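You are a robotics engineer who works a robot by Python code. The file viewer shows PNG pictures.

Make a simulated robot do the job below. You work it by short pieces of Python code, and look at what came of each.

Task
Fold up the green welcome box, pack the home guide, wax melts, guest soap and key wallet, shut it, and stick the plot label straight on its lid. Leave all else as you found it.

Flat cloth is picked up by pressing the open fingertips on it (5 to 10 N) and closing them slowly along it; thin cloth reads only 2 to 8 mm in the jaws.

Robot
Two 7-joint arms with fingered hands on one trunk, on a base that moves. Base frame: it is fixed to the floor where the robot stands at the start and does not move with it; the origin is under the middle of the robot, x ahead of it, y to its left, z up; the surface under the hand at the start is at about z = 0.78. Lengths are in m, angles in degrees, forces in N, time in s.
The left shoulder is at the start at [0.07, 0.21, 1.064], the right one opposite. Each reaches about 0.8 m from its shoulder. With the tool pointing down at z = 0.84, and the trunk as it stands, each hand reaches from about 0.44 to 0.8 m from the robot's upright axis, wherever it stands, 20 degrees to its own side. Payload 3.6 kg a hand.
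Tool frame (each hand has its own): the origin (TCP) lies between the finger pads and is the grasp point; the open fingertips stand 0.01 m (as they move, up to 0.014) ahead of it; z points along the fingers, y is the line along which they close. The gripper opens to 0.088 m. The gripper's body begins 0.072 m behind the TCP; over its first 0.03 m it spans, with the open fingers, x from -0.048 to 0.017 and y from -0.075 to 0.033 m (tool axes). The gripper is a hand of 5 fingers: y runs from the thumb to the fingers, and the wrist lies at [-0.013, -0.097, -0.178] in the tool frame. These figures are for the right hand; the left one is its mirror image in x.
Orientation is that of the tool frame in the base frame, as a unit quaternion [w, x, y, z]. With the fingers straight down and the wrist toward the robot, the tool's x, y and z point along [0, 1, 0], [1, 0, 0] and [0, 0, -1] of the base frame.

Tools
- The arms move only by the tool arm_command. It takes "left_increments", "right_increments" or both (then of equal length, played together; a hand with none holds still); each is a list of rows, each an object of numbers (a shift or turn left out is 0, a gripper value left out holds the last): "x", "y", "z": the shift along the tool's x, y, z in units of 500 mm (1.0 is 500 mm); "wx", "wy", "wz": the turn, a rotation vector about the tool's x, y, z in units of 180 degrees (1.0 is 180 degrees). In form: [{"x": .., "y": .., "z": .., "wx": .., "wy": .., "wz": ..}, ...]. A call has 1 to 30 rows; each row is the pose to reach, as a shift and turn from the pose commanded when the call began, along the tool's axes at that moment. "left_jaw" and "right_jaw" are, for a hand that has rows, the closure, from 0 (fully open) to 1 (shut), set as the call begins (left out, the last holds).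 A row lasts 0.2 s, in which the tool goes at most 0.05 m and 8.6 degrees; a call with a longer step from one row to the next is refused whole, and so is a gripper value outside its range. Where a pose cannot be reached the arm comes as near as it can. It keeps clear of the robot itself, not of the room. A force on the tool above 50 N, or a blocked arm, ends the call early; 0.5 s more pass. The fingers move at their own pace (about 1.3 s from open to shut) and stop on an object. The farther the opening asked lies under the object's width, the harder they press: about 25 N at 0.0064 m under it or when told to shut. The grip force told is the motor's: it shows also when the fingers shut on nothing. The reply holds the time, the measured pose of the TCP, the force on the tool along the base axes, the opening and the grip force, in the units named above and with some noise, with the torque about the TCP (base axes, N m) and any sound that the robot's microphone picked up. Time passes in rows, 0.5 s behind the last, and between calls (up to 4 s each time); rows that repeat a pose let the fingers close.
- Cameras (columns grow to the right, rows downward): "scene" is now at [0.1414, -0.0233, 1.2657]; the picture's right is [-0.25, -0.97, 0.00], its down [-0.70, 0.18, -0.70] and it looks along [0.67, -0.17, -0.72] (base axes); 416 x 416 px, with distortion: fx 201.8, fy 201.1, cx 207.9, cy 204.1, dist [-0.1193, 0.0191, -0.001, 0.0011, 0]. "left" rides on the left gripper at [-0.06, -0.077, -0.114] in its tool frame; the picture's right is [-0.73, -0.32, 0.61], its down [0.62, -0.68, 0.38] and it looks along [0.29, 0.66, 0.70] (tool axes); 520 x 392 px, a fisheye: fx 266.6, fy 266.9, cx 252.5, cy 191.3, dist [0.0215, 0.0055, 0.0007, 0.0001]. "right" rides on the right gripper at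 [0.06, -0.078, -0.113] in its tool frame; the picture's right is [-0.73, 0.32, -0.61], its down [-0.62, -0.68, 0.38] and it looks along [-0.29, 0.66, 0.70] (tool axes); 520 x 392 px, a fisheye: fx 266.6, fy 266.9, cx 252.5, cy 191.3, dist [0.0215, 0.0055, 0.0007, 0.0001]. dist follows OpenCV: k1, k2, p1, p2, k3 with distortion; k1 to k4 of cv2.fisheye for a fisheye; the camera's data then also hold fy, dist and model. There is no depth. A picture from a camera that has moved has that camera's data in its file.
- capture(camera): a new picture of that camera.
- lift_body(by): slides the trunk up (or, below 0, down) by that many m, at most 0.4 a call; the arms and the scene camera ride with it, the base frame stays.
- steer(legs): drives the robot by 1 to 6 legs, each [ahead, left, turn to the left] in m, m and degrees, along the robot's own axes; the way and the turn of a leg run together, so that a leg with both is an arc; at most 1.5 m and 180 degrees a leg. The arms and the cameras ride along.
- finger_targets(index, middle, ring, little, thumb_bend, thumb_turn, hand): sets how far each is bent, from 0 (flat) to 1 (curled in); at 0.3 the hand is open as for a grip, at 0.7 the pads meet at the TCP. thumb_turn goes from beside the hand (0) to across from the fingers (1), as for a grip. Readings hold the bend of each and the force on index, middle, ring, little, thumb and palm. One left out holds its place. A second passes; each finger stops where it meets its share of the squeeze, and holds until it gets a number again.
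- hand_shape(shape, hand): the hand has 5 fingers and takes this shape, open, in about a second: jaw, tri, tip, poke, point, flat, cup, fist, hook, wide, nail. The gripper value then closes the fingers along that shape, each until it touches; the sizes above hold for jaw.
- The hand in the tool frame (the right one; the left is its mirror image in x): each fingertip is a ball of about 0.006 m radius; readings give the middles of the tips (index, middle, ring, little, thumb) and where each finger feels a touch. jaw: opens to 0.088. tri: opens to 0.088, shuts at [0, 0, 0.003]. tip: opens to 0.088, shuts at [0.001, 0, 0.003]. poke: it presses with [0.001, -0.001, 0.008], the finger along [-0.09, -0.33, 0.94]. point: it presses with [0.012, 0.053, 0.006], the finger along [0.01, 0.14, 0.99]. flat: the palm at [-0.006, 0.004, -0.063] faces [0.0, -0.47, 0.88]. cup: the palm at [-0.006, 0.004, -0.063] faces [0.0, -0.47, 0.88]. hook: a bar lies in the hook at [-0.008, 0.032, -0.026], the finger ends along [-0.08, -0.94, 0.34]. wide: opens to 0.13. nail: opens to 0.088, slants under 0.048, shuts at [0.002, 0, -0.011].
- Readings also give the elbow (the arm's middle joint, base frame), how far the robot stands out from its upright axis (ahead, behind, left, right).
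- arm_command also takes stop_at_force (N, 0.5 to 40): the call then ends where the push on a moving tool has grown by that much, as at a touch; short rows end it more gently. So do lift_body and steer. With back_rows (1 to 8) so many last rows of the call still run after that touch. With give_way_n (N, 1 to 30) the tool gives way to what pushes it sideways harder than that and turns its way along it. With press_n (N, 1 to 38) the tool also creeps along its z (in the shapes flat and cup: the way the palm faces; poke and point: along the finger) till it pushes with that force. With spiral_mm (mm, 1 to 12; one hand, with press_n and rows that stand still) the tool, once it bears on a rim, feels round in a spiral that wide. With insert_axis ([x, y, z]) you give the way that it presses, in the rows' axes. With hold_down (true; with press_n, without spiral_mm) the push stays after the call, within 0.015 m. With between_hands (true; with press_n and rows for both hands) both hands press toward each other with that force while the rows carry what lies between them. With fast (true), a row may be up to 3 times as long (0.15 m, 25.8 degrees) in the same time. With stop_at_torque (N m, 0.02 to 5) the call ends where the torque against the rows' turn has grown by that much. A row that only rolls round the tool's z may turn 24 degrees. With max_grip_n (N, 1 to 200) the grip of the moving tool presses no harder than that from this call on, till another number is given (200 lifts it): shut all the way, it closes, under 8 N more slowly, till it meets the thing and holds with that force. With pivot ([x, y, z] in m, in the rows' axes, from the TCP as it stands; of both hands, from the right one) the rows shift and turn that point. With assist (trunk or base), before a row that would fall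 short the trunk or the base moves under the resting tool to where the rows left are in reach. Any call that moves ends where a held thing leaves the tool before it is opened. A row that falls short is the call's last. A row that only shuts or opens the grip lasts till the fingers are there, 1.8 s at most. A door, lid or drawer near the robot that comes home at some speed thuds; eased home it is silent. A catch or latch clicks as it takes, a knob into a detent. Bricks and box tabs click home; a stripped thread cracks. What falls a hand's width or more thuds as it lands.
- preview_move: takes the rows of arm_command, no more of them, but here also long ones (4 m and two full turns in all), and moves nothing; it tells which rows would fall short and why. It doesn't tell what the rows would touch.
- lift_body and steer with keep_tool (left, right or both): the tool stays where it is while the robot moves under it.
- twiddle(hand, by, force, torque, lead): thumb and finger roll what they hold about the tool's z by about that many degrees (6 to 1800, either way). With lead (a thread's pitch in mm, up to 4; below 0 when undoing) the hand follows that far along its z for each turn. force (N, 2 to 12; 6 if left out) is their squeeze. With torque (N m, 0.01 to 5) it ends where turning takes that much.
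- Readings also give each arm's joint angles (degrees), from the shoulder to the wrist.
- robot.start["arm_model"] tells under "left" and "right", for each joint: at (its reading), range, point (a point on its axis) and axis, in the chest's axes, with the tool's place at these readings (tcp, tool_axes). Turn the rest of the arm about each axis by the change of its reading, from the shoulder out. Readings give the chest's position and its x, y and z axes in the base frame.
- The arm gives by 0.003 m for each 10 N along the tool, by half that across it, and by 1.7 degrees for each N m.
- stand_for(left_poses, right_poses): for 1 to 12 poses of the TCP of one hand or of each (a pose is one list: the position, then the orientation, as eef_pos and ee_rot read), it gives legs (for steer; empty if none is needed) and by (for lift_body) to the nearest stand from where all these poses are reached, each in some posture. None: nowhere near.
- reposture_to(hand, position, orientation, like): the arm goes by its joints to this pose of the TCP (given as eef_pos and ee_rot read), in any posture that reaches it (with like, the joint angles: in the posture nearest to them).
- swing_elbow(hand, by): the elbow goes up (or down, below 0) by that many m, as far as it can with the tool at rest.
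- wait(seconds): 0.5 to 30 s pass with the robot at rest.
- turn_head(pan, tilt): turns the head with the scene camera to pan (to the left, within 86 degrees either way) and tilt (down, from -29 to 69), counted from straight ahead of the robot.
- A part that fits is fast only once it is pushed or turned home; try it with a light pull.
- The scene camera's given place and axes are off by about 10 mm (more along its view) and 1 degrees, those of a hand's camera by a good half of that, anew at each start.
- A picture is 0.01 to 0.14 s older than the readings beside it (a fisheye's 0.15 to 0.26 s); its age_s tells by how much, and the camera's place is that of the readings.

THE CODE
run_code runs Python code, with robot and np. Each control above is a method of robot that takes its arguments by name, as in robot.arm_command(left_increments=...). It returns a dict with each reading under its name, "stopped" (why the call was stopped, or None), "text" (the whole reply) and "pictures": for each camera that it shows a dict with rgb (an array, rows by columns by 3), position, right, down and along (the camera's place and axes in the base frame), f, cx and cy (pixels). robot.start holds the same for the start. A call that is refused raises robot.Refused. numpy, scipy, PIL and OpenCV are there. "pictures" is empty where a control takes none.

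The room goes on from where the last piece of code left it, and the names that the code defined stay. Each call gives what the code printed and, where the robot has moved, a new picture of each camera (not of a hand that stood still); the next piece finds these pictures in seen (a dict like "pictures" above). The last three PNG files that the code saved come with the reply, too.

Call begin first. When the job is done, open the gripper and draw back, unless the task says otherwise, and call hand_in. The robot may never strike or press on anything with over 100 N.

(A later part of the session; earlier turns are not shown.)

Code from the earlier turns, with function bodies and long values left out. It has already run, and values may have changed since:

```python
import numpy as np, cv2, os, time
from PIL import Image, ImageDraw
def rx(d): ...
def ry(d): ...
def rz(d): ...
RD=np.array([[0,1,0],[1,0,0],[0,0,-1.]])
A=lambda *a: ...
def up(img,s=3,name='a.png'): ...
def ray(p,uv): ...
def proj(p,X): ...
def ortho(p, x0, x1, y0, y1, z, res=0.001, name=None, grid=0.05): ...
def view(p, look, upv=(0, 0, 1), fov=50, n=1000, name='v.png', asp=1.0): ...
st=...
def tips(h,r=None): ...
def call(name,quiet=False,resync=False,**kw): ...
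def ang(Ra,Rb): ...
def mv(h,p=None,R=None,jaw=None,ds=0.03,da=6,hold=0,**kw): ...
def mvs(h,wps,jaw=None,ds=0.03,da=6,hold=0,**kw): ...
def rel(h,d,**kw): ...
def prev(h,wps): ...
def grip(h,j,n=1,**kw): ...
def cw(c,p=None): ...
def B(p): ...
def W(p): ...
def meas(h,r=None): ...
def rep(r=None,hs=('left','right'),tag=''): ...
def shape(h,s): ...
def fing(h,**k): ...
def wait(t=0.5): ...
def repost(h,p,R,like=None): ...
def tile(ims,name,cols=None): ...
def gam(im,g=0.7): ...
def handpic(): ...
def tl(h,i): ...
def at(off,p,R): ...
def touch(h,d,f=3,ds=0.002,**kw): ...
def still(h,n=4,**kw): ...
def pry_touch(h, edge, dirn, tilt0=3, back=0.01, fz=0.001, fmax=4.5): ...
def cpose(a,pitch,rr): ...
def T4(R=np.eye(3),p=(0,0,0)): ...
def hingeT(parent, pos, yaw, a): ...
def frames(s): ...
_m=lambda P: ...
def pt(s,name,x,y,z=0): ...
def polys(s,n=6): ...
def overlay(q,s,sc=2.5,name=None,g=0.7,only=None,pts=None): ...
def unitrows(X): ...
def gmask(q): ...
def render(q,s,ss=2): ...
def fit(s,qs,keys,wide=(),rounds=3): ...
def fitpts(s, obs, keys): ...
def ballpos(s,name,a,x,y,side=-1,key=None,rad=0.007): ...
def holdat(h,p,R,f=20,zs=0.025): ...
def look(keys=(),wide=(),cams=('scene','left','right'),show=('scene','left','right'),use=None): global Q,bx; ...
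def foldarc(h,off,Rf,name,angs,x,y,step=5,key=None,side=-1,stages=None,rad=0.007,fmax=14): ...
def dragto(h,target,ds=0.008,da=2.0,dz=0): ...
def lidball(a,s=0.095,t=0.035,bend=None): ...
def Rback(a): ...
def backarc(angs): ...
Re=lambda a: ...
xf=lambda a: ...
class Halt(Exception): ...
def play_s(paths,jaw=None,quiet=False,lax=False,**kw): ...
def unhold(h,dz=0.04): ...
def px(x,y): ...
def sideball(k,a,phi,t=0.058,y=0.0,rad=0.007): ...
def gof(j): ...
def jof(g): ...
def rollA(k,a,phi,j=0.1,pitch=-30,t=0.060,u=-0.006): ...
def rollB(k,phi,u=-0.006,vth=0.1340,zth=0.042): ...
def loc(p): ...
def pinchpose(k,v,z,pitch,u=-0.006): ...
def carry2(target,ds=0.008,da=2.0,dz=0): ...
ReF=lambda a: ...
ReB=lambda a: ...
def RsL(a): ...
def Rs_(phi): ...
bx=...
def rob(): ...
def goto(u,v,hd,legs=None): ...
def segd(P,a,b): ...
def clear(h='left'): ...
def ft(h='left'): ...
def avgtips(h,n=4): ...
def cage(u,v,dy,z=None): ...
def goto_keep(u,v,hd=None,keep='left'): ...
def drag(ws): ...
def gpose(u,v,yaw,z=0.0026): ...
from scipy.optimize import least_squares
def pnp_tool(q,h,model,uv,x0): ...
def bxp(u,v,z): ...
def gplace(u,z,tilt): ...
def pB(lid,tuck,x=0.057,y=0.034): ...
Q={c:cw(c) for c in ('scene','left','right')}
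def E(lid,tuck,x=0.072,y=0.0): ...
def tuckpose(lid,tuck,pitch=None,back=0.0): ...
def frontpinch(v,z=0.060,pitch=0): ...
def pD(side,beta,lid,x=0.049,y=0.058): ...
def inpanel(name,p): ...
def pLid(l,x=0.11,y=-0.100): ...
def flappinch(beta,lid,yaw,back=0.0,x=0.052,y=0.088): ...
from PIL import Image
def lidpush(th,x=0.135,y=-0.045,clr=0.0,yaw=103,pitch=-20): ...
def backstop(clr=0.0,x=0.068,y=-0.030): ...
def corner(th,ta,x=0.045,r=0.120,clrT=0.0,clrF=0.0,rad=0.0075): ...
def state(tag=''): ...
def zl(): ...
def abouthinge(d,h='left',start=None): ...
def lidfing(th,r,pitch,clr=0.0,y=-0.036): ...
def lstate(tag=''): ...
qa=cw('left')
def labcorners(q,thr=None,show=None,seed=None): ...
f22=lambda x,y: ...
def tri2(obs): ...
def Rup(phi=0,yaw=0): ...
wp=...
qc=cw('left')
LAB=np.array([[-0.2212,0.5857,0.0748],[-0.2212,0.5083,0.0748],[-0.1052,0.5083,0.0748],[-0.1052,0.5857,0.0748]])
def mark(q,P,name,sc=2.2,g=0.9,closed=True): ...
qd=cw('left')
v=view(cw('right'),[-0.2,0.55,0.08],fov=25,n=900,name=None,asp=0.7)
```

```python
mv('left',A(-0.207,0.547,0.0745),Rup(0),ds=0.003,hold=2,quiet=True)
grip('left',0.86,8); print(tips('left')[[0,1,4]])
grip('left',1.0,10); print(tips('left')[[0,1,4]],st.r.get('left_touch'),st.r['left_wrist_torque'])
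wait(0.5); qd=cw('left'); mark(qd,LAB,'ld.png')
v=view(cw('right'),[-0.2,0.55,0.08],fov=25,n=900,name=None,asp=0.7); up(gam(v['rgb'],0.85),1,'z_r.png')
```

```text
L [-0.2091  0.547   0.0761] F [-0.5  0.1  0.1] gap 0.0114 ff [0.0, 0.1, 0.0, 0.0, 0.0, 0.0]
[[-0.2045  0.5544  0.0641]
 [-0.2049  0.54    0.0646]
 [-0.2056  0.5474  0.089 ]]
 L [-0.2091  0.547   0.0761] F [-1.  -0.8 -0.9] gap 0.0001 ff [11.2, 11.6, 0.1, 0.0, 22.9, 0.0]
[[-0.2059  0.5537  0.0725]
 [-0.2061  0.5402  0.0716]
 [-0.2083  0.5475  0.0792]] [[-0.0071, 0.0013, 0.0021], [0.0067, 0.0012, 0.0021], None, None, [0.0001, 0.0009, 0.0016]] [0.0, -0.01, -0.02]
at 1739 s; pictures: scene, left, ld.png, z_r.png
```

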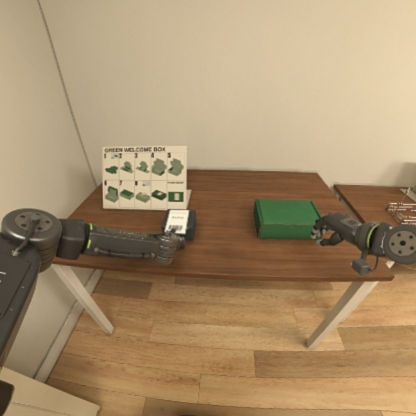

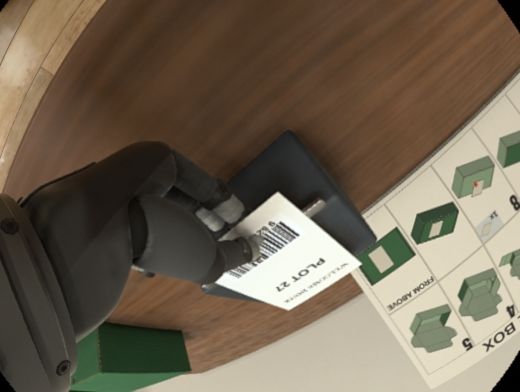

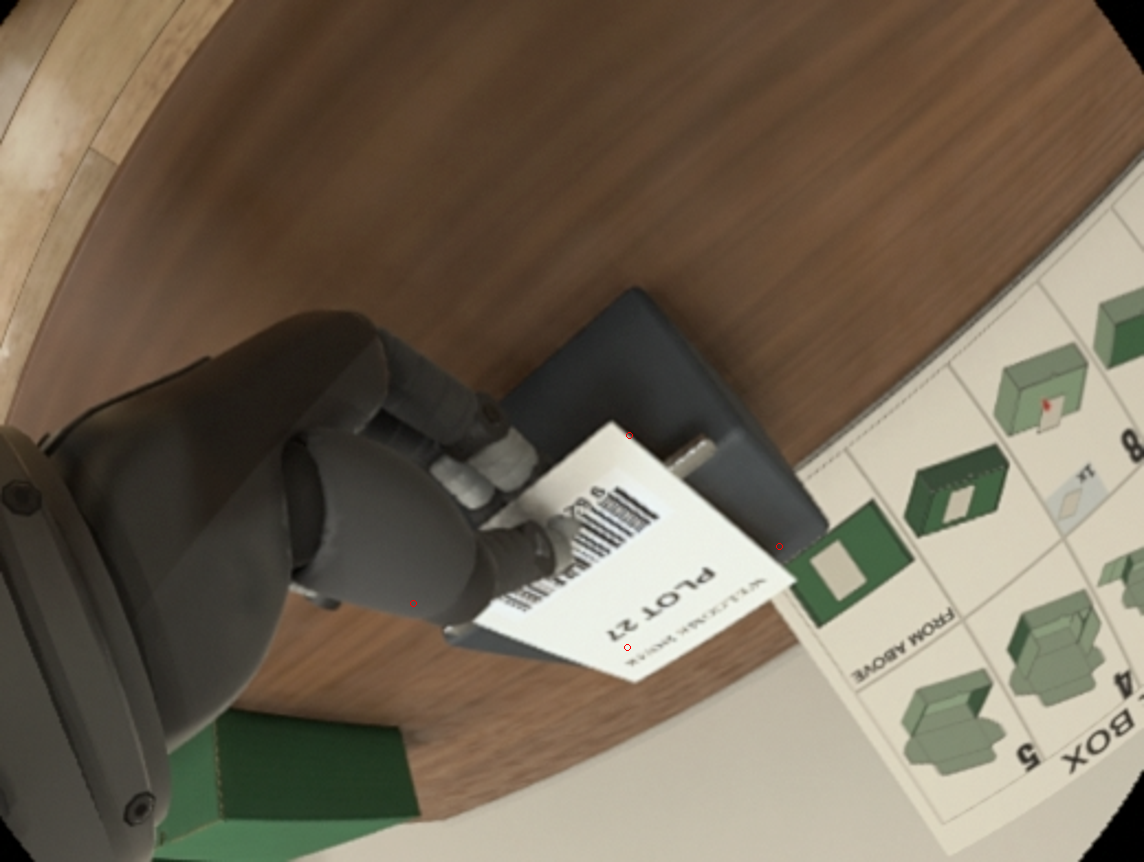

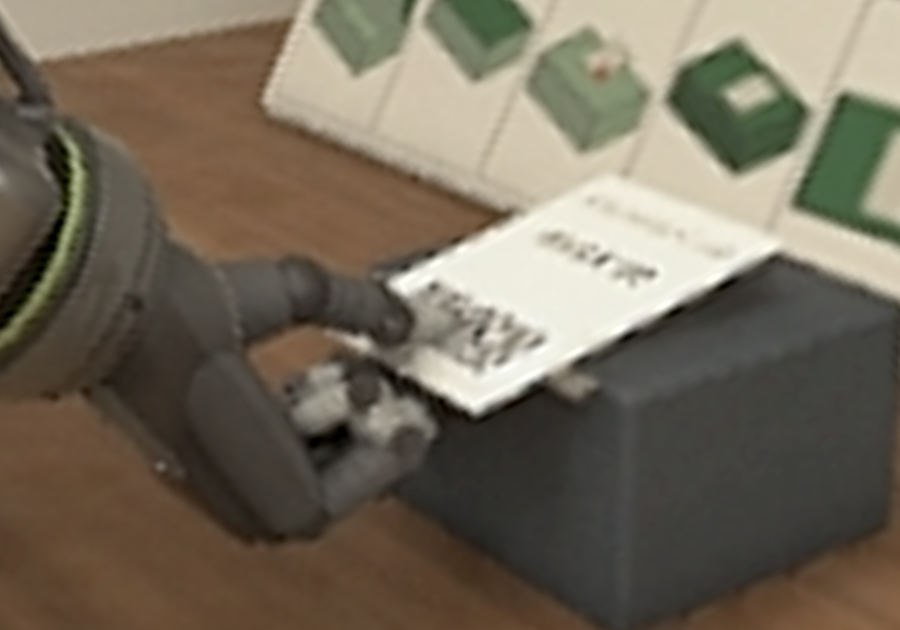

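```python
rel('left',[-0.004,0,0.012],ds=0.003,hold=1)
rel('left',[-0.035,0,0.05],ds=0.01,hold=2)
wait(0.5); qe=cw('left'); up(qe['rgb'],2.2,'le.png')
qr=cw('right'); v=view(qr,meas('left')[0]+A(0.04,0,0),fov=25,n=900,name=None,asp=0.7); up(gam(v['rgb'],0.85),1,'z_r.png')
```

```text
L [-0.2125  0.5464  0.0884] F [ 0.1 -1.4 -0.5] gap 0.0001 ff [11.2, 12.2, 0.1, 0.0, 23.5, 0.1]
 L [-0.2473  0.5463  0.1368] F [ 0.5  0.3 -0.9] gap 0.0001 ff [10.6, 11.7, 0.0, 0.0, 22.4, 0.1]
at 1743 s; pictures: scene, left, le.png, z_r.png
```

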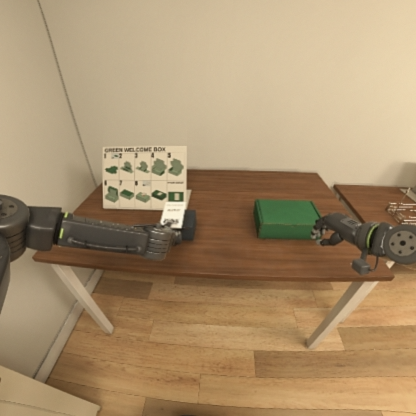

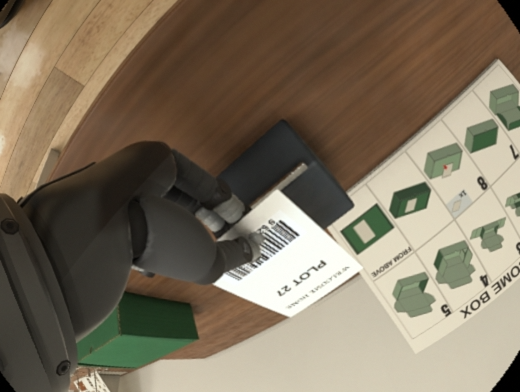

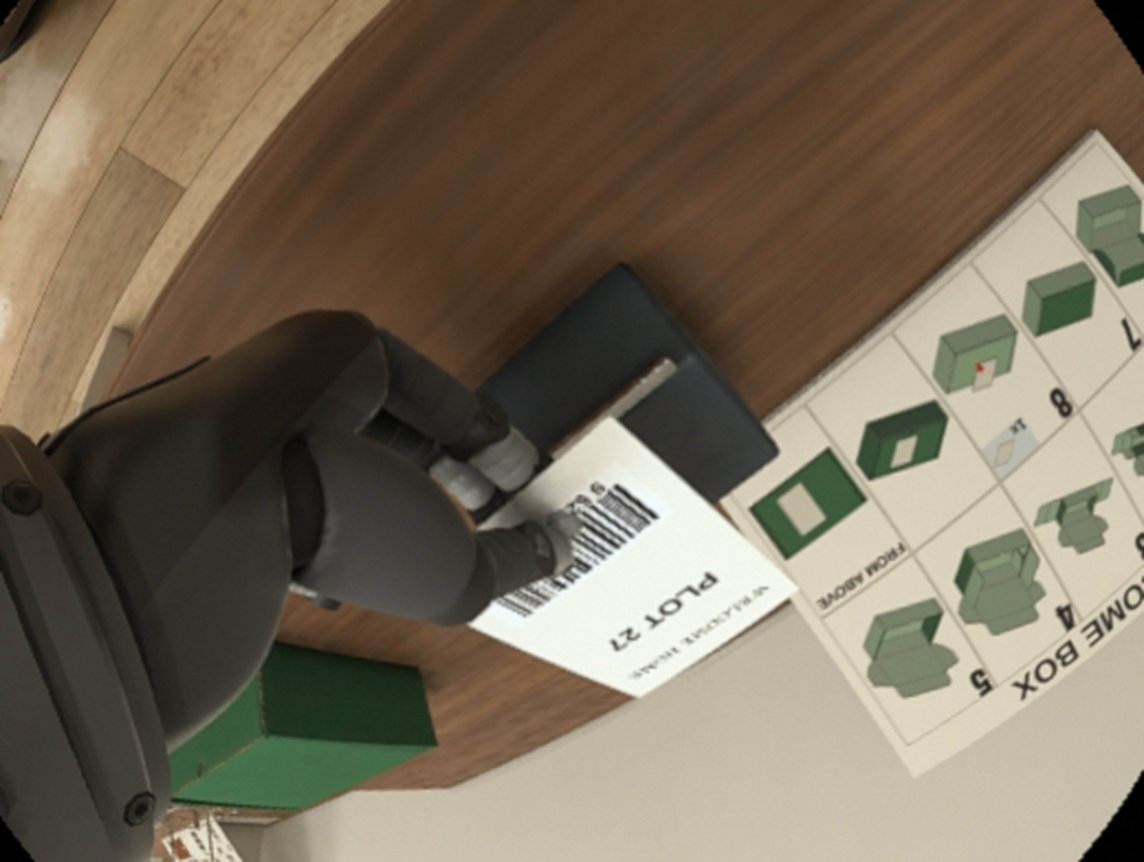

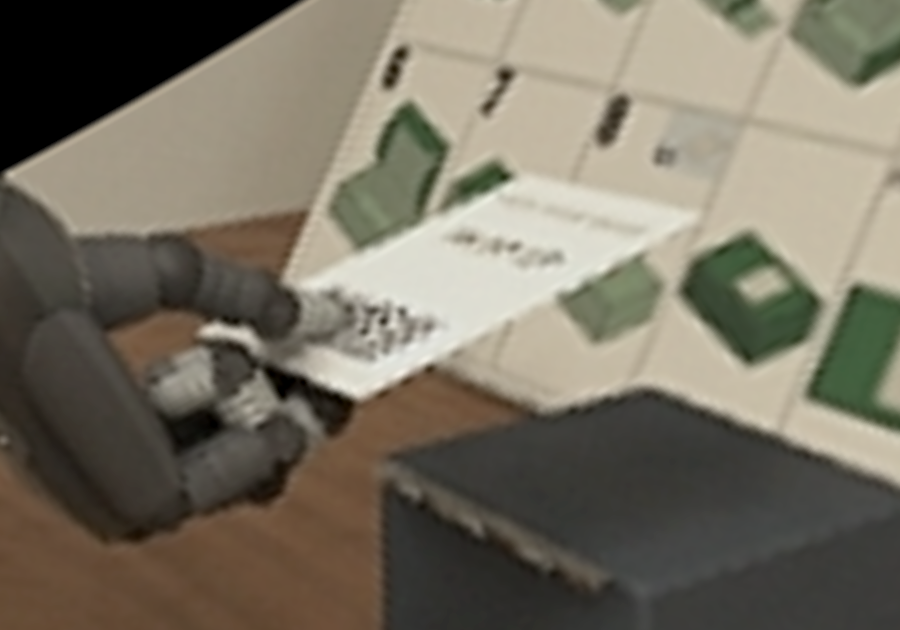

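```python
LM=np.array([[-0.03875,0,0],[0.03875,0,0],[0.03875,0,0.116],[-0.03875,0,0.116]])  # NL,NR,FR,FL in tool-like axes
def labmask(q):
    f=q['rgb'].astype(float); return f.min(2)
x,X,res_=pnp_tool(qe,'left',LM[[0,2,3]],np.array([f22(611,417),f22(638,698),f22(797,593)]),[0,0.005,-0.012,0.26,0,0])
print(x[:3],np.degrees(x[3:]),X,res_)
rel('left',[-0.02,0,0.05],ds=0.015,hold=1)
goto(-1.0,0.15,rob()[1])
c=rob()[0]
repost('right',A(c[0]+0.50,c[1]-0.27,0.23),rz(45)@ry(-20)@RD,like=[97,75,-98,95,100,-50,0]); print(st.r['right_joint angles'],W(st.r['right_elbow']))
wait(0.5); qe2=cw('left'); a=qe['rgb'][170:330,190:380]; b=qe2['rgb'][170:330,190:380]; up(np.hstack([a,b]),3.5,'cmp.png'); rep()
```

```text
[ 0.0026  0.0105 -0.0092] [15.1435  0.6805 -2.196 ] [[-0.0361  0.0119 -0.0086]
 [ 0.0421 -0.0213  0.1021]
 [-0.0353 -0.0185  0.1034]] [ 0.  0. -0.  0.  0. -0.]
 L [-0.2676  0.5464  0.1875] F [ 0.7 -0.3  0.2] gap 0.0001 ff [11.0, 11.6, 0.0, 0.0, 22.7, 0.1]
robot (array([-1.0048,  0.149 ]), -0.8000000000000007)
[66.2, 81.9, -66.4, 114.6, 106.2, -36.9, -23.1] [-0.8691 -0.3592  0.3602]
 L [-0.3753  0.3175  0.1876] F [ 0.4  1.  -0.5] gap 0.0001 ff [11.0, 11.8, 0.0, 0.1, 22.6, 0.0]
 R [-0.5057 -0.121   0.2297] F [-0.6  0.6  0.2] gap 0.0031 ff [0.0, 0.0, 0.0, 0.1, 0.0, 0.0]
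at 1750 s; pictures: scene, right, left, cmp.png
```

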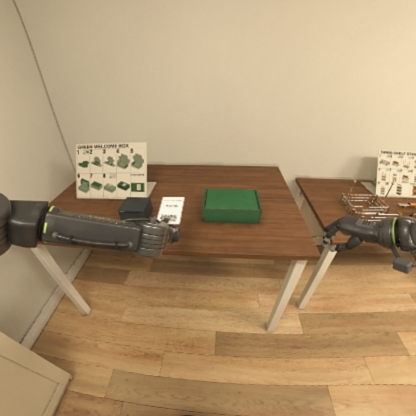

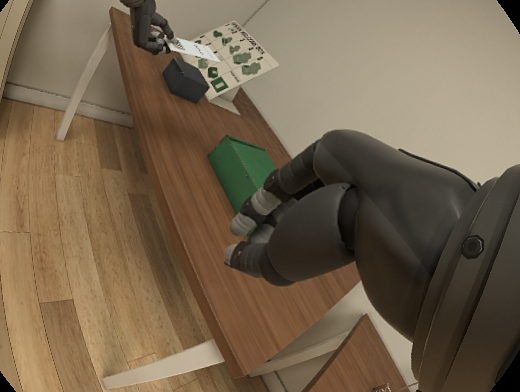

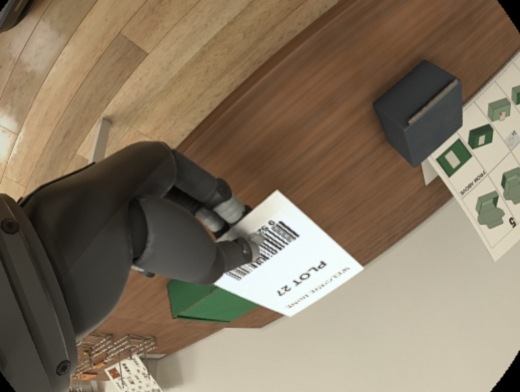

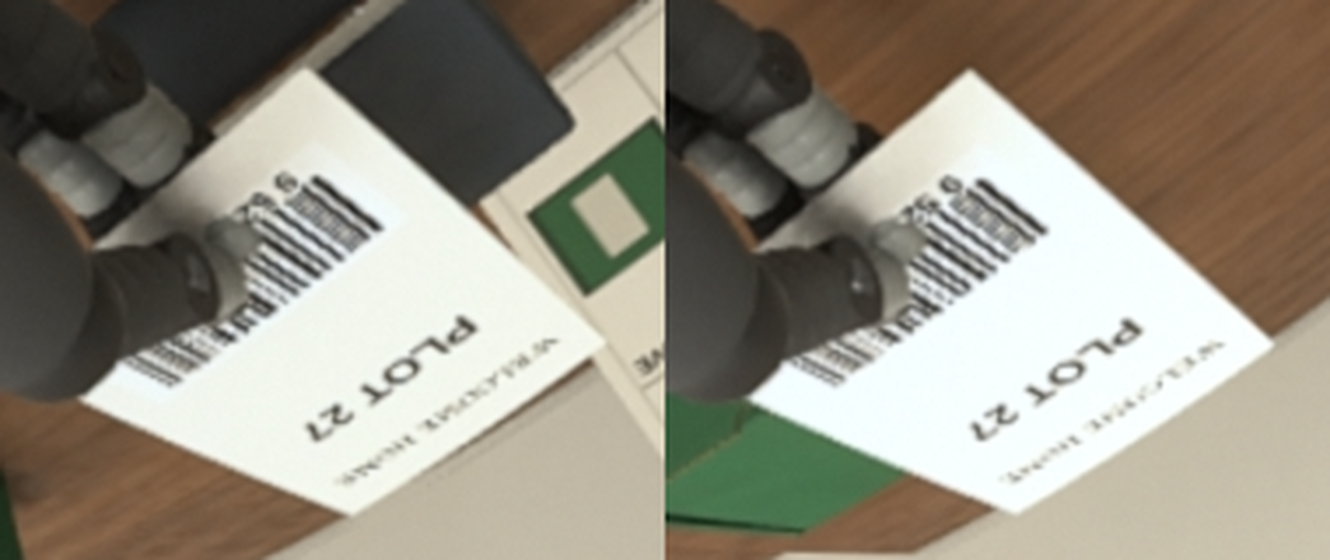

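```python
goto(-1.05,-0.06,rob()[1]); goto(*rob()[0],28)
stand=(-0.67,-0.06); off=np.r_[rob()[0],0]-A(*stand,0)
print(meas('left')[0]-off,meas('right')[0]-off)
wl=[(A(-0.17,0.20,0.19)+off,Rup(15,12)),(A(-0.14,0.085,0.18)+off,Rup(34,0))]
print(prev('left',wl+[(A(-0.122,0.085,0.113)+off,Rup(34,0)),(A(-0.16,0.085,0.11)+off,Rup(40,0)),(A(-0.2,0.085,0.16)+off,Rup(34,0))]))
Rpin=rz(85)@ry(-15)@RD
wr=[(A(-0.05,-0.14,0.19)+off,Rpin)]
print(prev('right',wr+[(A(-0.035,0.085,0.13)+off,Rpin),(A(-0.035,0.085,0.085)+off,Rpin),(A(-0.125,0.11,0.085)+off,Rpin)]))
```

```text
robot (array([-1.0439, -0.0601]), -0.6000000000000005)
robot (array([-1.0492, -0.0621]), 28.0)
[-0.1978  0.391   0.1877] [-0.1024 -0.0542  0.2305]
every row is in reach
every row is in reach
at 1754 s; pictures: scene, right, left
```

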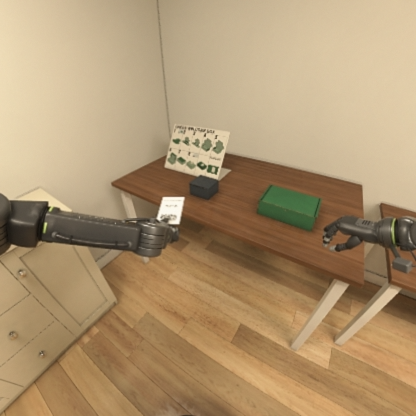

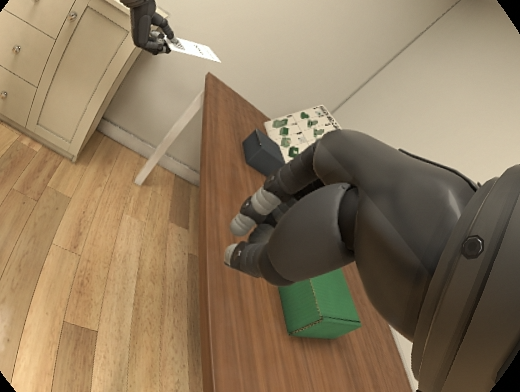

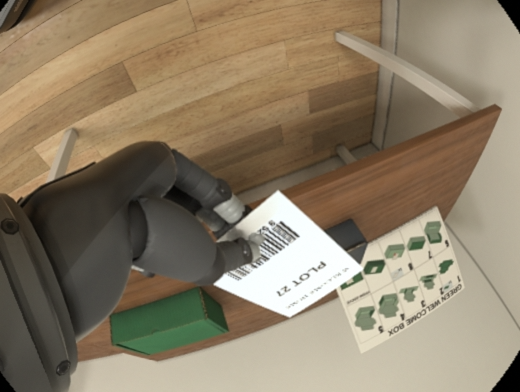

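```python
mv('right',*wr[0],quiet=True)
goto(*stand,rob()[1]); call('turn_head',pan=-12,tilt=48)
mvs('left',[(A(-0.17,0.20,0.19),Rup(15,12)),(A(-0.135,0.085,0.18),Rup(34,0))],ds=0.02,da=4,hold=2); clear('left'); clear('right')
print(st.r['left_joint angles'],st.r['right_joint angles'])
wait(0.5); look()
```

```text
robot (array([-0.666 , -0.0613]), 28.1)
 L [-0.135   0.0858  0.1807] F [0.5 0.7 0.4] gap 0.0001 ff [10.2, 11.9, 0.0, 0.0, 22.1, 0.0]
elbow [-0.4253  0.2813  0.4366] wrist [-0.2285  0.0732  0.3606] fore-sheet 0.595 fore-box 0.289 cam-box 0.230
elbow [-0.3003 -0.4396  0.3547] wrist [-0.0481 -0.2826  0.3353] fore-sheet 0.850 fore-box 0.366 cam-box 0.296
[101.9, 1.0, -107.6, 85.6, 86.8, -63.1, -121.1] [60.4, 79.8, -63.0, 90.8, 129.0, -55.9, -61.9]
at 1765 s; pictures: scene, right, left, o_scene.png, o_left.png, o_right.png
```

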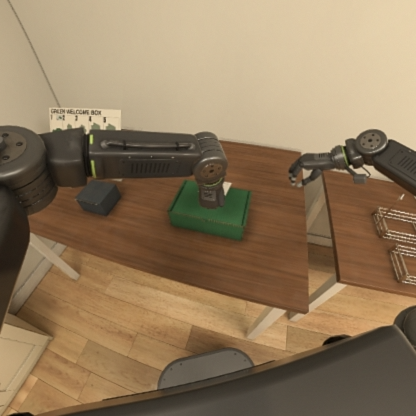

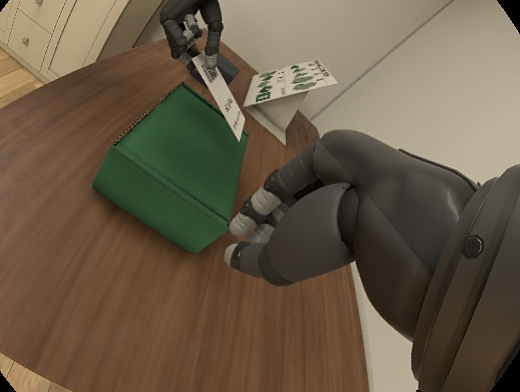

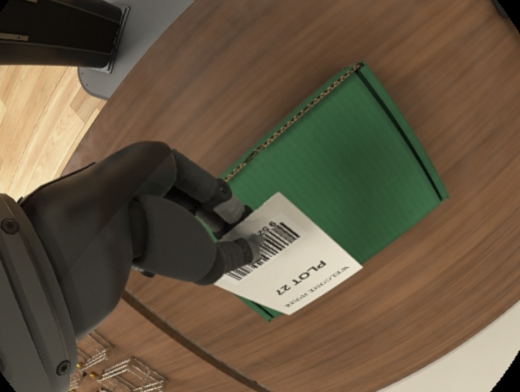

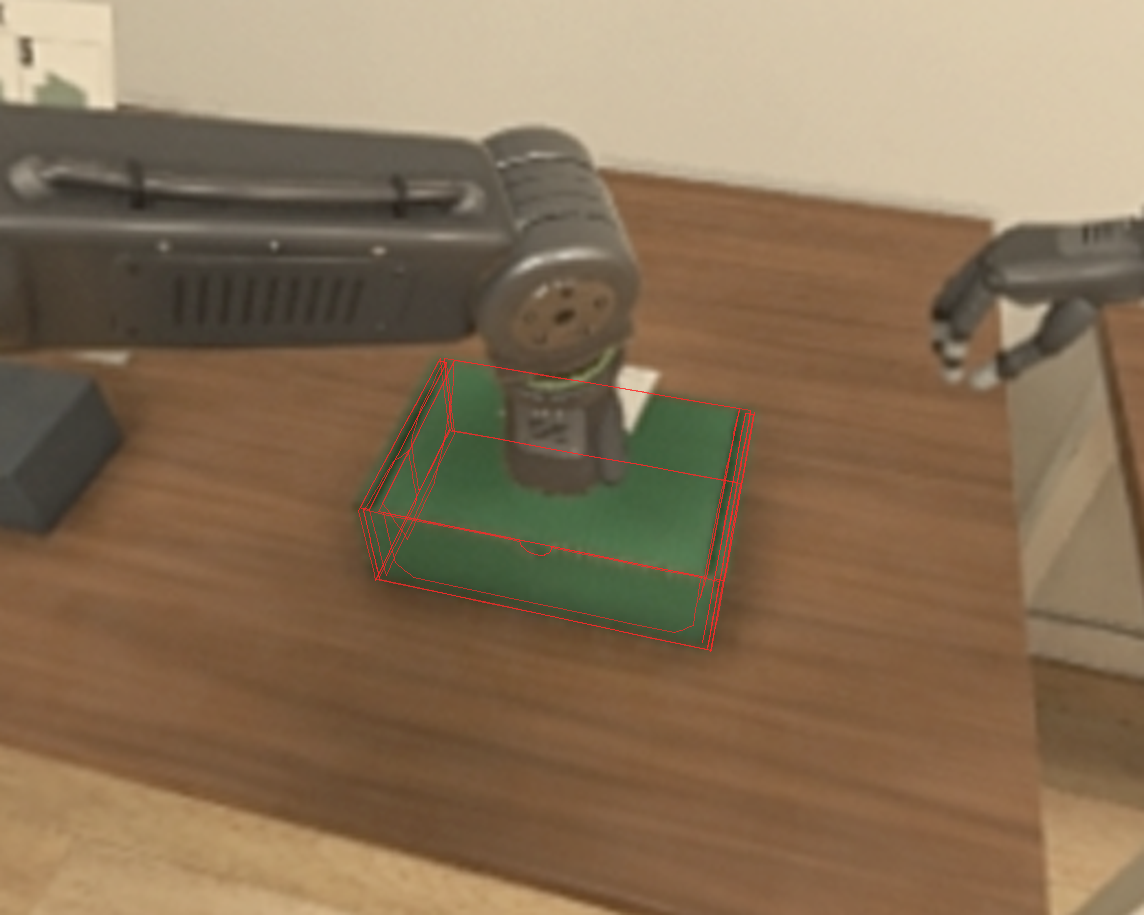

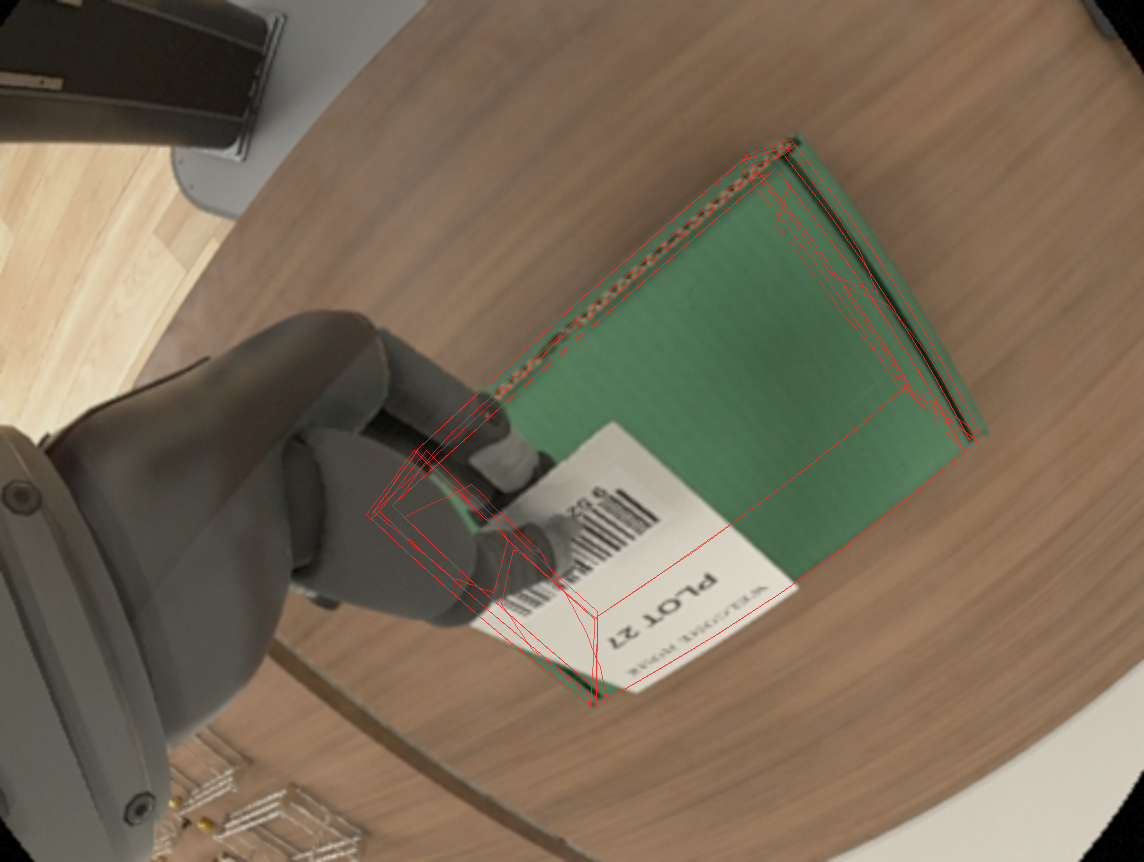

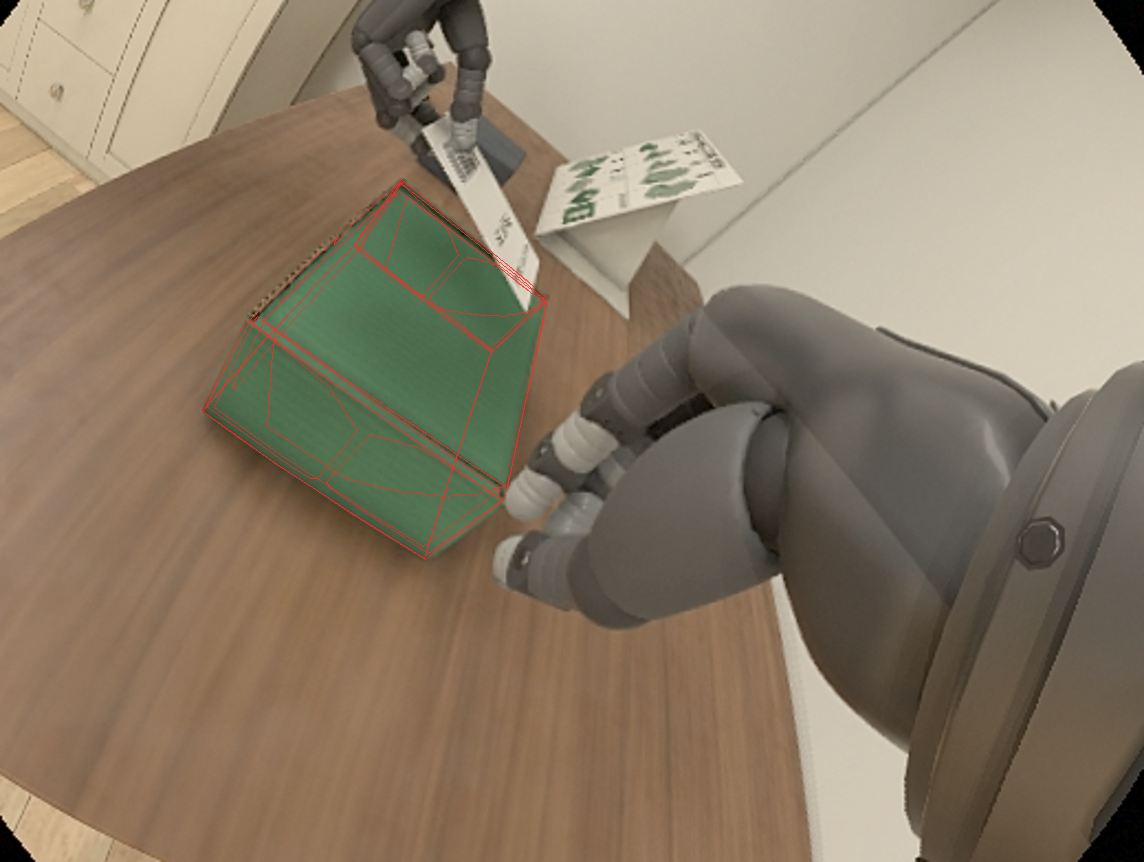

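```python
LW,LL=0.0775,0.116
LC4={'NL':A(-LL/2,LW/2,0),'NR':A(-LL/2,-LW/2,0),'FR':A(LL/2,-LW/2,0),'FL':A(LL/2,LW/2,0)}
def labT(x): return x[:3],rz(x[3])@ry(x[4])@rx(x[5])
def labfit(obs,edges=(),x0=None,pinch=None):
    def res(x):
        c,R=labT(x); r=[proj(q,c+R@LC4[n])[0]-np.array(f22(*uv)) for q,n,uv in obs]
        for q,a,b,uv in edges:
            d=ray(q,f22(*uv))[0]; n_=np.cross(c+R@LC4[a]-q['position'],c+R@LC4[b]-q['position']); r.append([266*d@n_/np.linalg.norm(n_)])
        if pinch is not None: r.append([700*(pinch-c)@R[:,2]])
        return np.concatenate(r)
    s=least_squares(res,x0,x_scale=[.001]*3+[1]*3); print('label centre',loc(s.x[:3]),'yaw %.2f pitch %.2f roll %.2f'%(s.x[3]-bx['yaw'],s.x[4],s.x[5]),'res',s.fun.round(1)); return s.x
pL_,RL_=meas('left'); pinch=pL_+RL_@A(0,0.001,0.002)
ql,qr=Q['left'],Q['right']
x=labfit([(ql,'NL',(613,421)),(ql,'FL',(799,588)),(ql,'FR',(637,693)),(qr,'NR',(421,129)),(qr,'FR',(527,311)),(qr,'FL',(540,261))],[(ql,'NR','FR',(470,622)),(ql,'NL','NR',(480,527))],np.r_[pinch+A(0.04,0,-0.014),0,19,0],pinch)
x1=labfit([(ql,'NL',(613,421)),(ql,'FL',(799,588)),(ql,'FR',(637,693))],[(ql,'NR','FR',(470,622)),(ql,'NL','NR',(480,527))],x,pinch)
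c,R=labT(x); print('pinch in label',R.T@(pinch-c)); print({n:loc(c+R@v_).round(4) for n,v_ in LC4.items()})
ortho(ql,-0.19,0.03,-0.04,0.25,0.080,res=0.00025,name='o_box.png',grid=0.02);
```

```text
label centre [-0.0182 -0.0181  0.1644] yaw -0.41 pitch 22.13 roll -0.41 res [-0.1 -0.7  1.1  0.2 -0.4 -0.6 -0.2 -0.5 -0.2  1.4  0.6  0.6 -1.1 -0.1 -0.1]
label centre [-0.0174 -0.0187  0.1631] yaw -0.49 pitch 21.87 roll -0.67 res [ 0.  -0.4  0.5  0.3 -0.3 -0.6 -0.7  0.3  0.7]
pinch in label [-0.0382 -0.0002 -0.0001]
{'NL': array([-0.0717,  0.021 ,  0.186 ]), 'NR': array([-0.0721, -0.0565,  0.1866]), 'FR': array([ 0.0354, -0.0572,  0.1429]), 'FL': array([0.0357, 0.0203, 0.1423])}
at 1765 s; pictures: o_box.png
```

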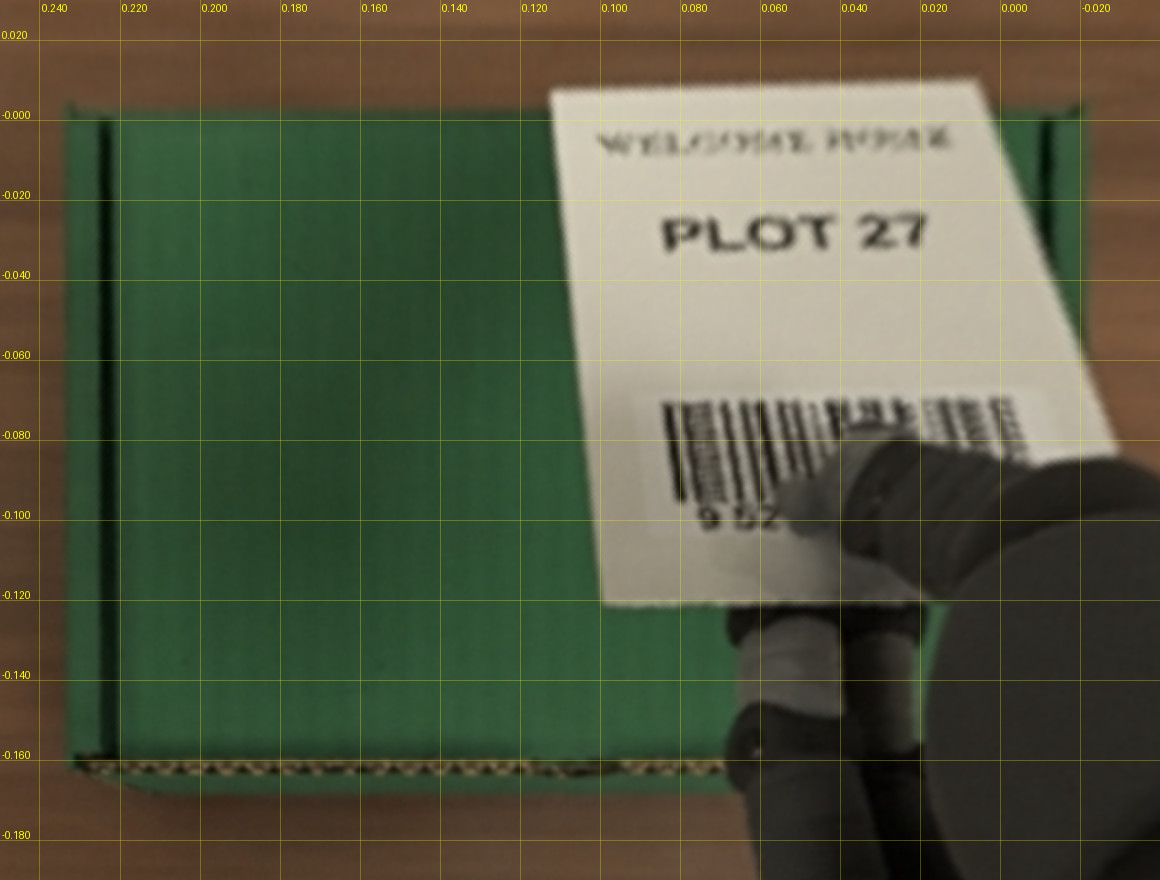

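```python
bx['v']=0.105; bx['u']=-0.0803; bx['yaw']=0.1
c,R=labT((x+x1)/2); Gc=RL_.T@(c-pL_); GR=RL_.T@R
FE=bxp(0.0575,-0.0190,0.0803)
def labpose(tilt,clr,FE_=None):
    Rl_=rz(bx['yaw'])@ry(tilt); c=(FE if FE_ is None else FE_)+A(0,0,clr)-Rl_@A(LL/2,0,0)
    Rh_=Rl_@GR.T; return c-Rh_@Gc,Rh_
p,R=labpose(20,0.03); print(p,ang(R,Rup(32)))
mv('left',p,R,ds=0.012,hold=1,quiet=True)
mv('left',*labpose(20,0.006),ds=0.006,hold=3)
Rpin=rz(90)@ry(-15)@RD
mv('right',A(-0.035,0.0,0.135),Rpin,ds=0.02,hold=1); print(st.r['right_joint angles'])
wait(0.5); Q={c_:cw(c_) for c_ in('left','right')}
pL_,RL_=meas('left'); cc_=pL_+RL_@Gc; Pc=np.array([cc_+RL_@GR@v_ for v_ in LC4.values()])
TG=np.array([bxp(-0.0005+v_[0],-0.019+v_[1],0.0803-0.0227*(0.058-v_[0])) for v_ in LC4.values()])
for c_ in Q: overlay(Q[c_],bx,2.2,name='o_%s.png'%c_,only=('lid','front'),pts=np.vstack([Pc,TG]),g=0.85)
print(loc(Pc))
```

```text
[-0.1148  0.086   0.1458] 0.45646442949283395
 L [-0.1155  0.0866  0.1218] F [-0.4  0.1  0.4] gap 0.0001 ff [10.5, 10.0, 0.1, 0.0, 20.3, 0.0]
 R [-0.0361 -0.0005  0.1364] F [-0.9 -0.6 -0.6] gap 0.0031 ff [0.0, 0.1, 0.0, 0.0, 0.0, 0.1]
[63.6, 56.6, -67.4, 80.5, 117.0, -51.4, -56.0]
[[-0.0519  0.0203  0.1263]
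 [-0.0523 -0.0572  0.1262]
 [ 0.0565 -0.0576  0.0858]
 [ 0.0568  0.0199  0.0859]]
at 1771 s; pictures: scene, right, left, o_left.png, o_right.png
```

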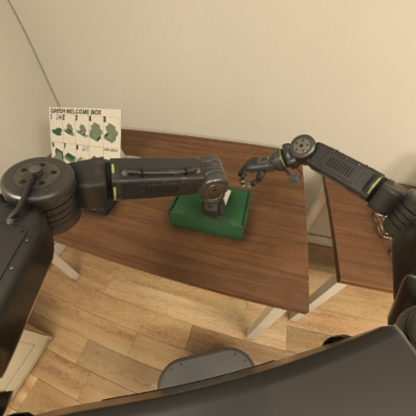

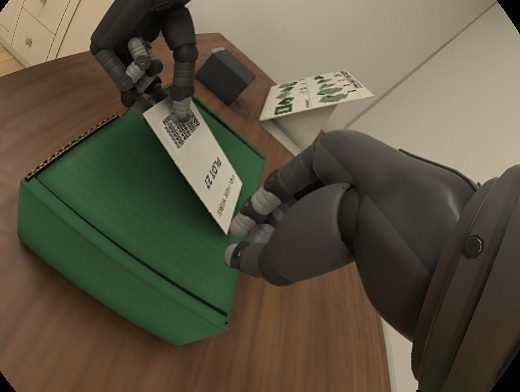

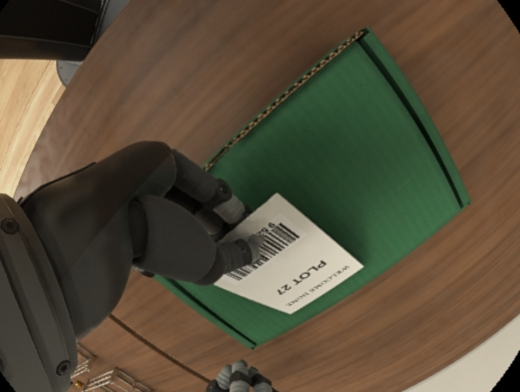

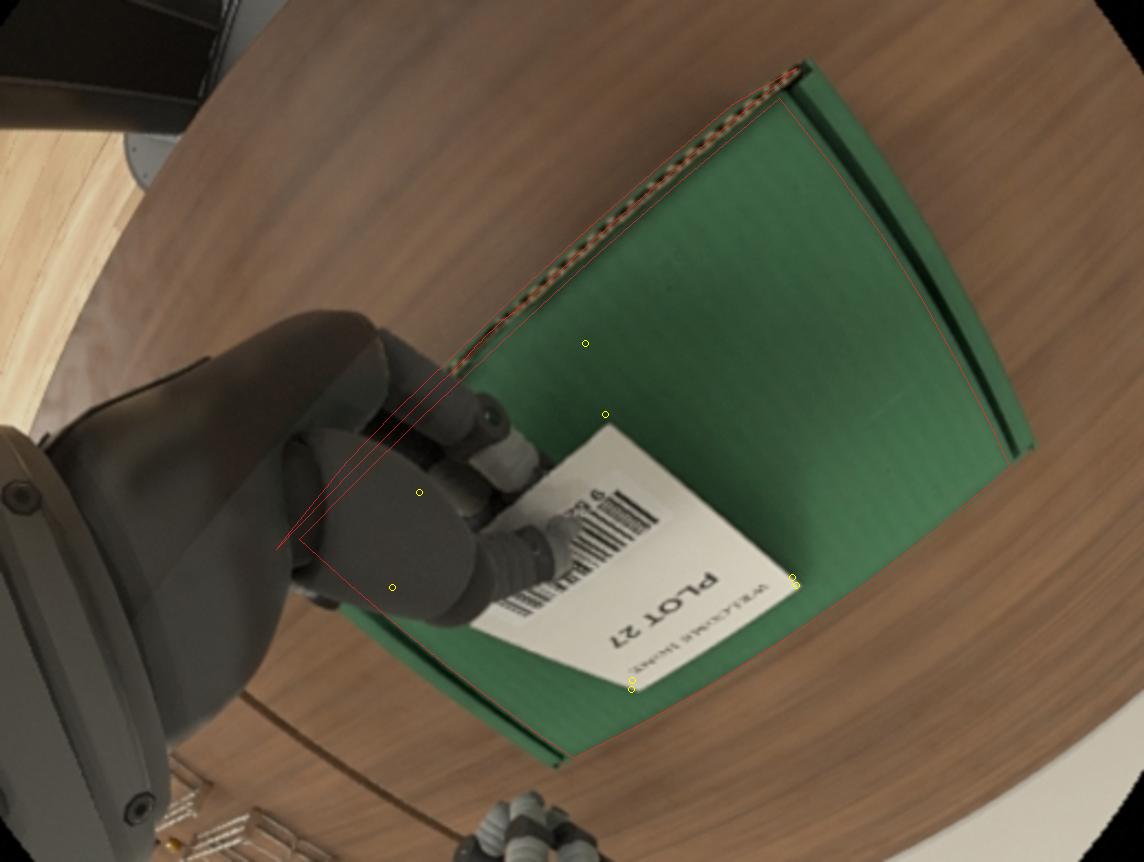

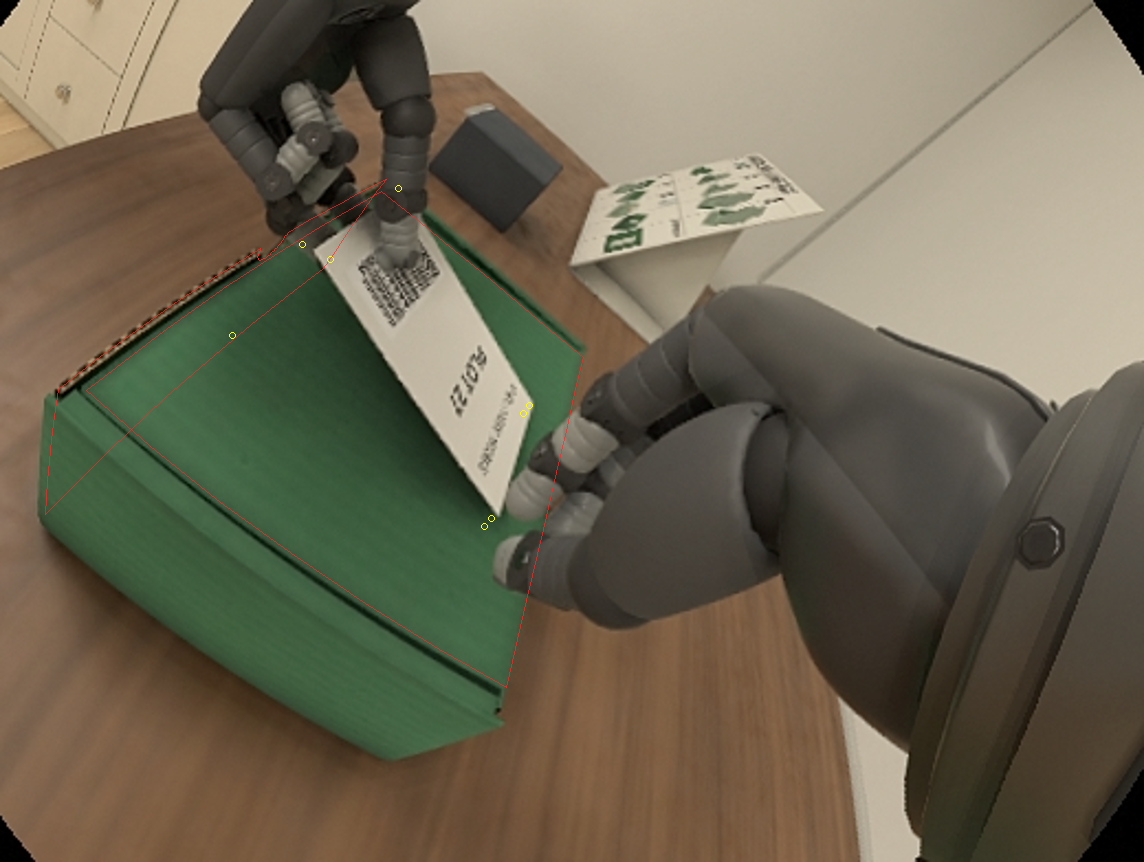

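```python
ql,qr=Q['left'],Q['right']; pinch=pL_+RL_@A(0,0.001,0.002)
obs=[(ql,'NL',(611,423)),(ql,'FL',(799,586)),(ql,'FR',(637,692)),(qr,'NR',(313,251)),(qr,'FR',(500,517)),(qr,'FL',(534,404))]
for n in('FR','FL'): print(n,[loc(z) if i==0 else z for i,z in enumerate(tri2([(q,f22(*uv)) for q,m,uv in obs if m==n]))])
for LL in (0.116,0.114):
    LC4={'NL':A(-LL/2,LW/2,0),'NR':A(-LL/2,-LW/2,0),'FR':A(LL/2,-LW/2,0),'FL':A(LL/2,LW/2,0)}
    x=labfit(obs,[(ql,'NR','FR',(470,627)),(ql,'NL','NR',(481,531))],np.r_[pinch+A(0.04,0,-0.014),0,19,0],pinch)
    c,R=labT(x); print({n:loc(c+R@v_).round(4) for n,v_ in LC4.items()})
v=view(qr,bxp(-0.03,-0.02,0.11),fov=60,n=1100,name=None,asp=0.65); up(gam(v['rgb'],0.7),1,'z_r.png')
print(loc(tips('left')))
```

```text
FR [array([ 0.0585, -0.0563,  0.0873]), [0.5, 0.5]]
FL [array([0.0574, 0.0207, 0.0871]), [0.6, 0.6]]
label centre [ 0.0047 -0.0181  0.1066] yaw 0.63 pitch 20.62 roll -0.19 res [-0.2 -0.3  1.3  0.1  1.   0.  -0.7 -0.9 -0.5  1.1 -0.3  1.  -0.4 -0.1 -0.8]
{'NL': array([-0.05  ,  0.02  ,  0.1269]), 'NR': array([-0.0491, -0.0575,  0.1271]), 'FR': array([ 0.0595, -0.0563,  0.0863]), 'FL': array([0.0585, 0.0212, 0.086 ])}
label centre [ 0.0045 -0.0182  0.1067] yaw 0.56 pitch 20.10 roll -0.52 res [ 0.2 -0.3  0.7  0.1  0.2  0.5 -0.6  0.2 -0.6 -0.  -0.6  0.1 -0.4  0.3 -0.5]
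{'NL': array([-0.0496,  0.02  ,  0.1259]), 'NR': array([-0.0486, -0.0575,  0.1266]), 'FR': array([ 0.0585, -0.0565,  0.0874]), 'FL': array([0.0575, 0.021 , 0.0868])}
[[-0.0348 -0.0114  0.1168]
 [-0.0345 -0.0275  0.1174]
 [-0.0806 -0.0394  0.154 ]
 [-0.0824 -0.0502  0.1573]
 [-0.0313 -0.0195  0.1243]]
at 1771 s; pictures: z_r.png
```

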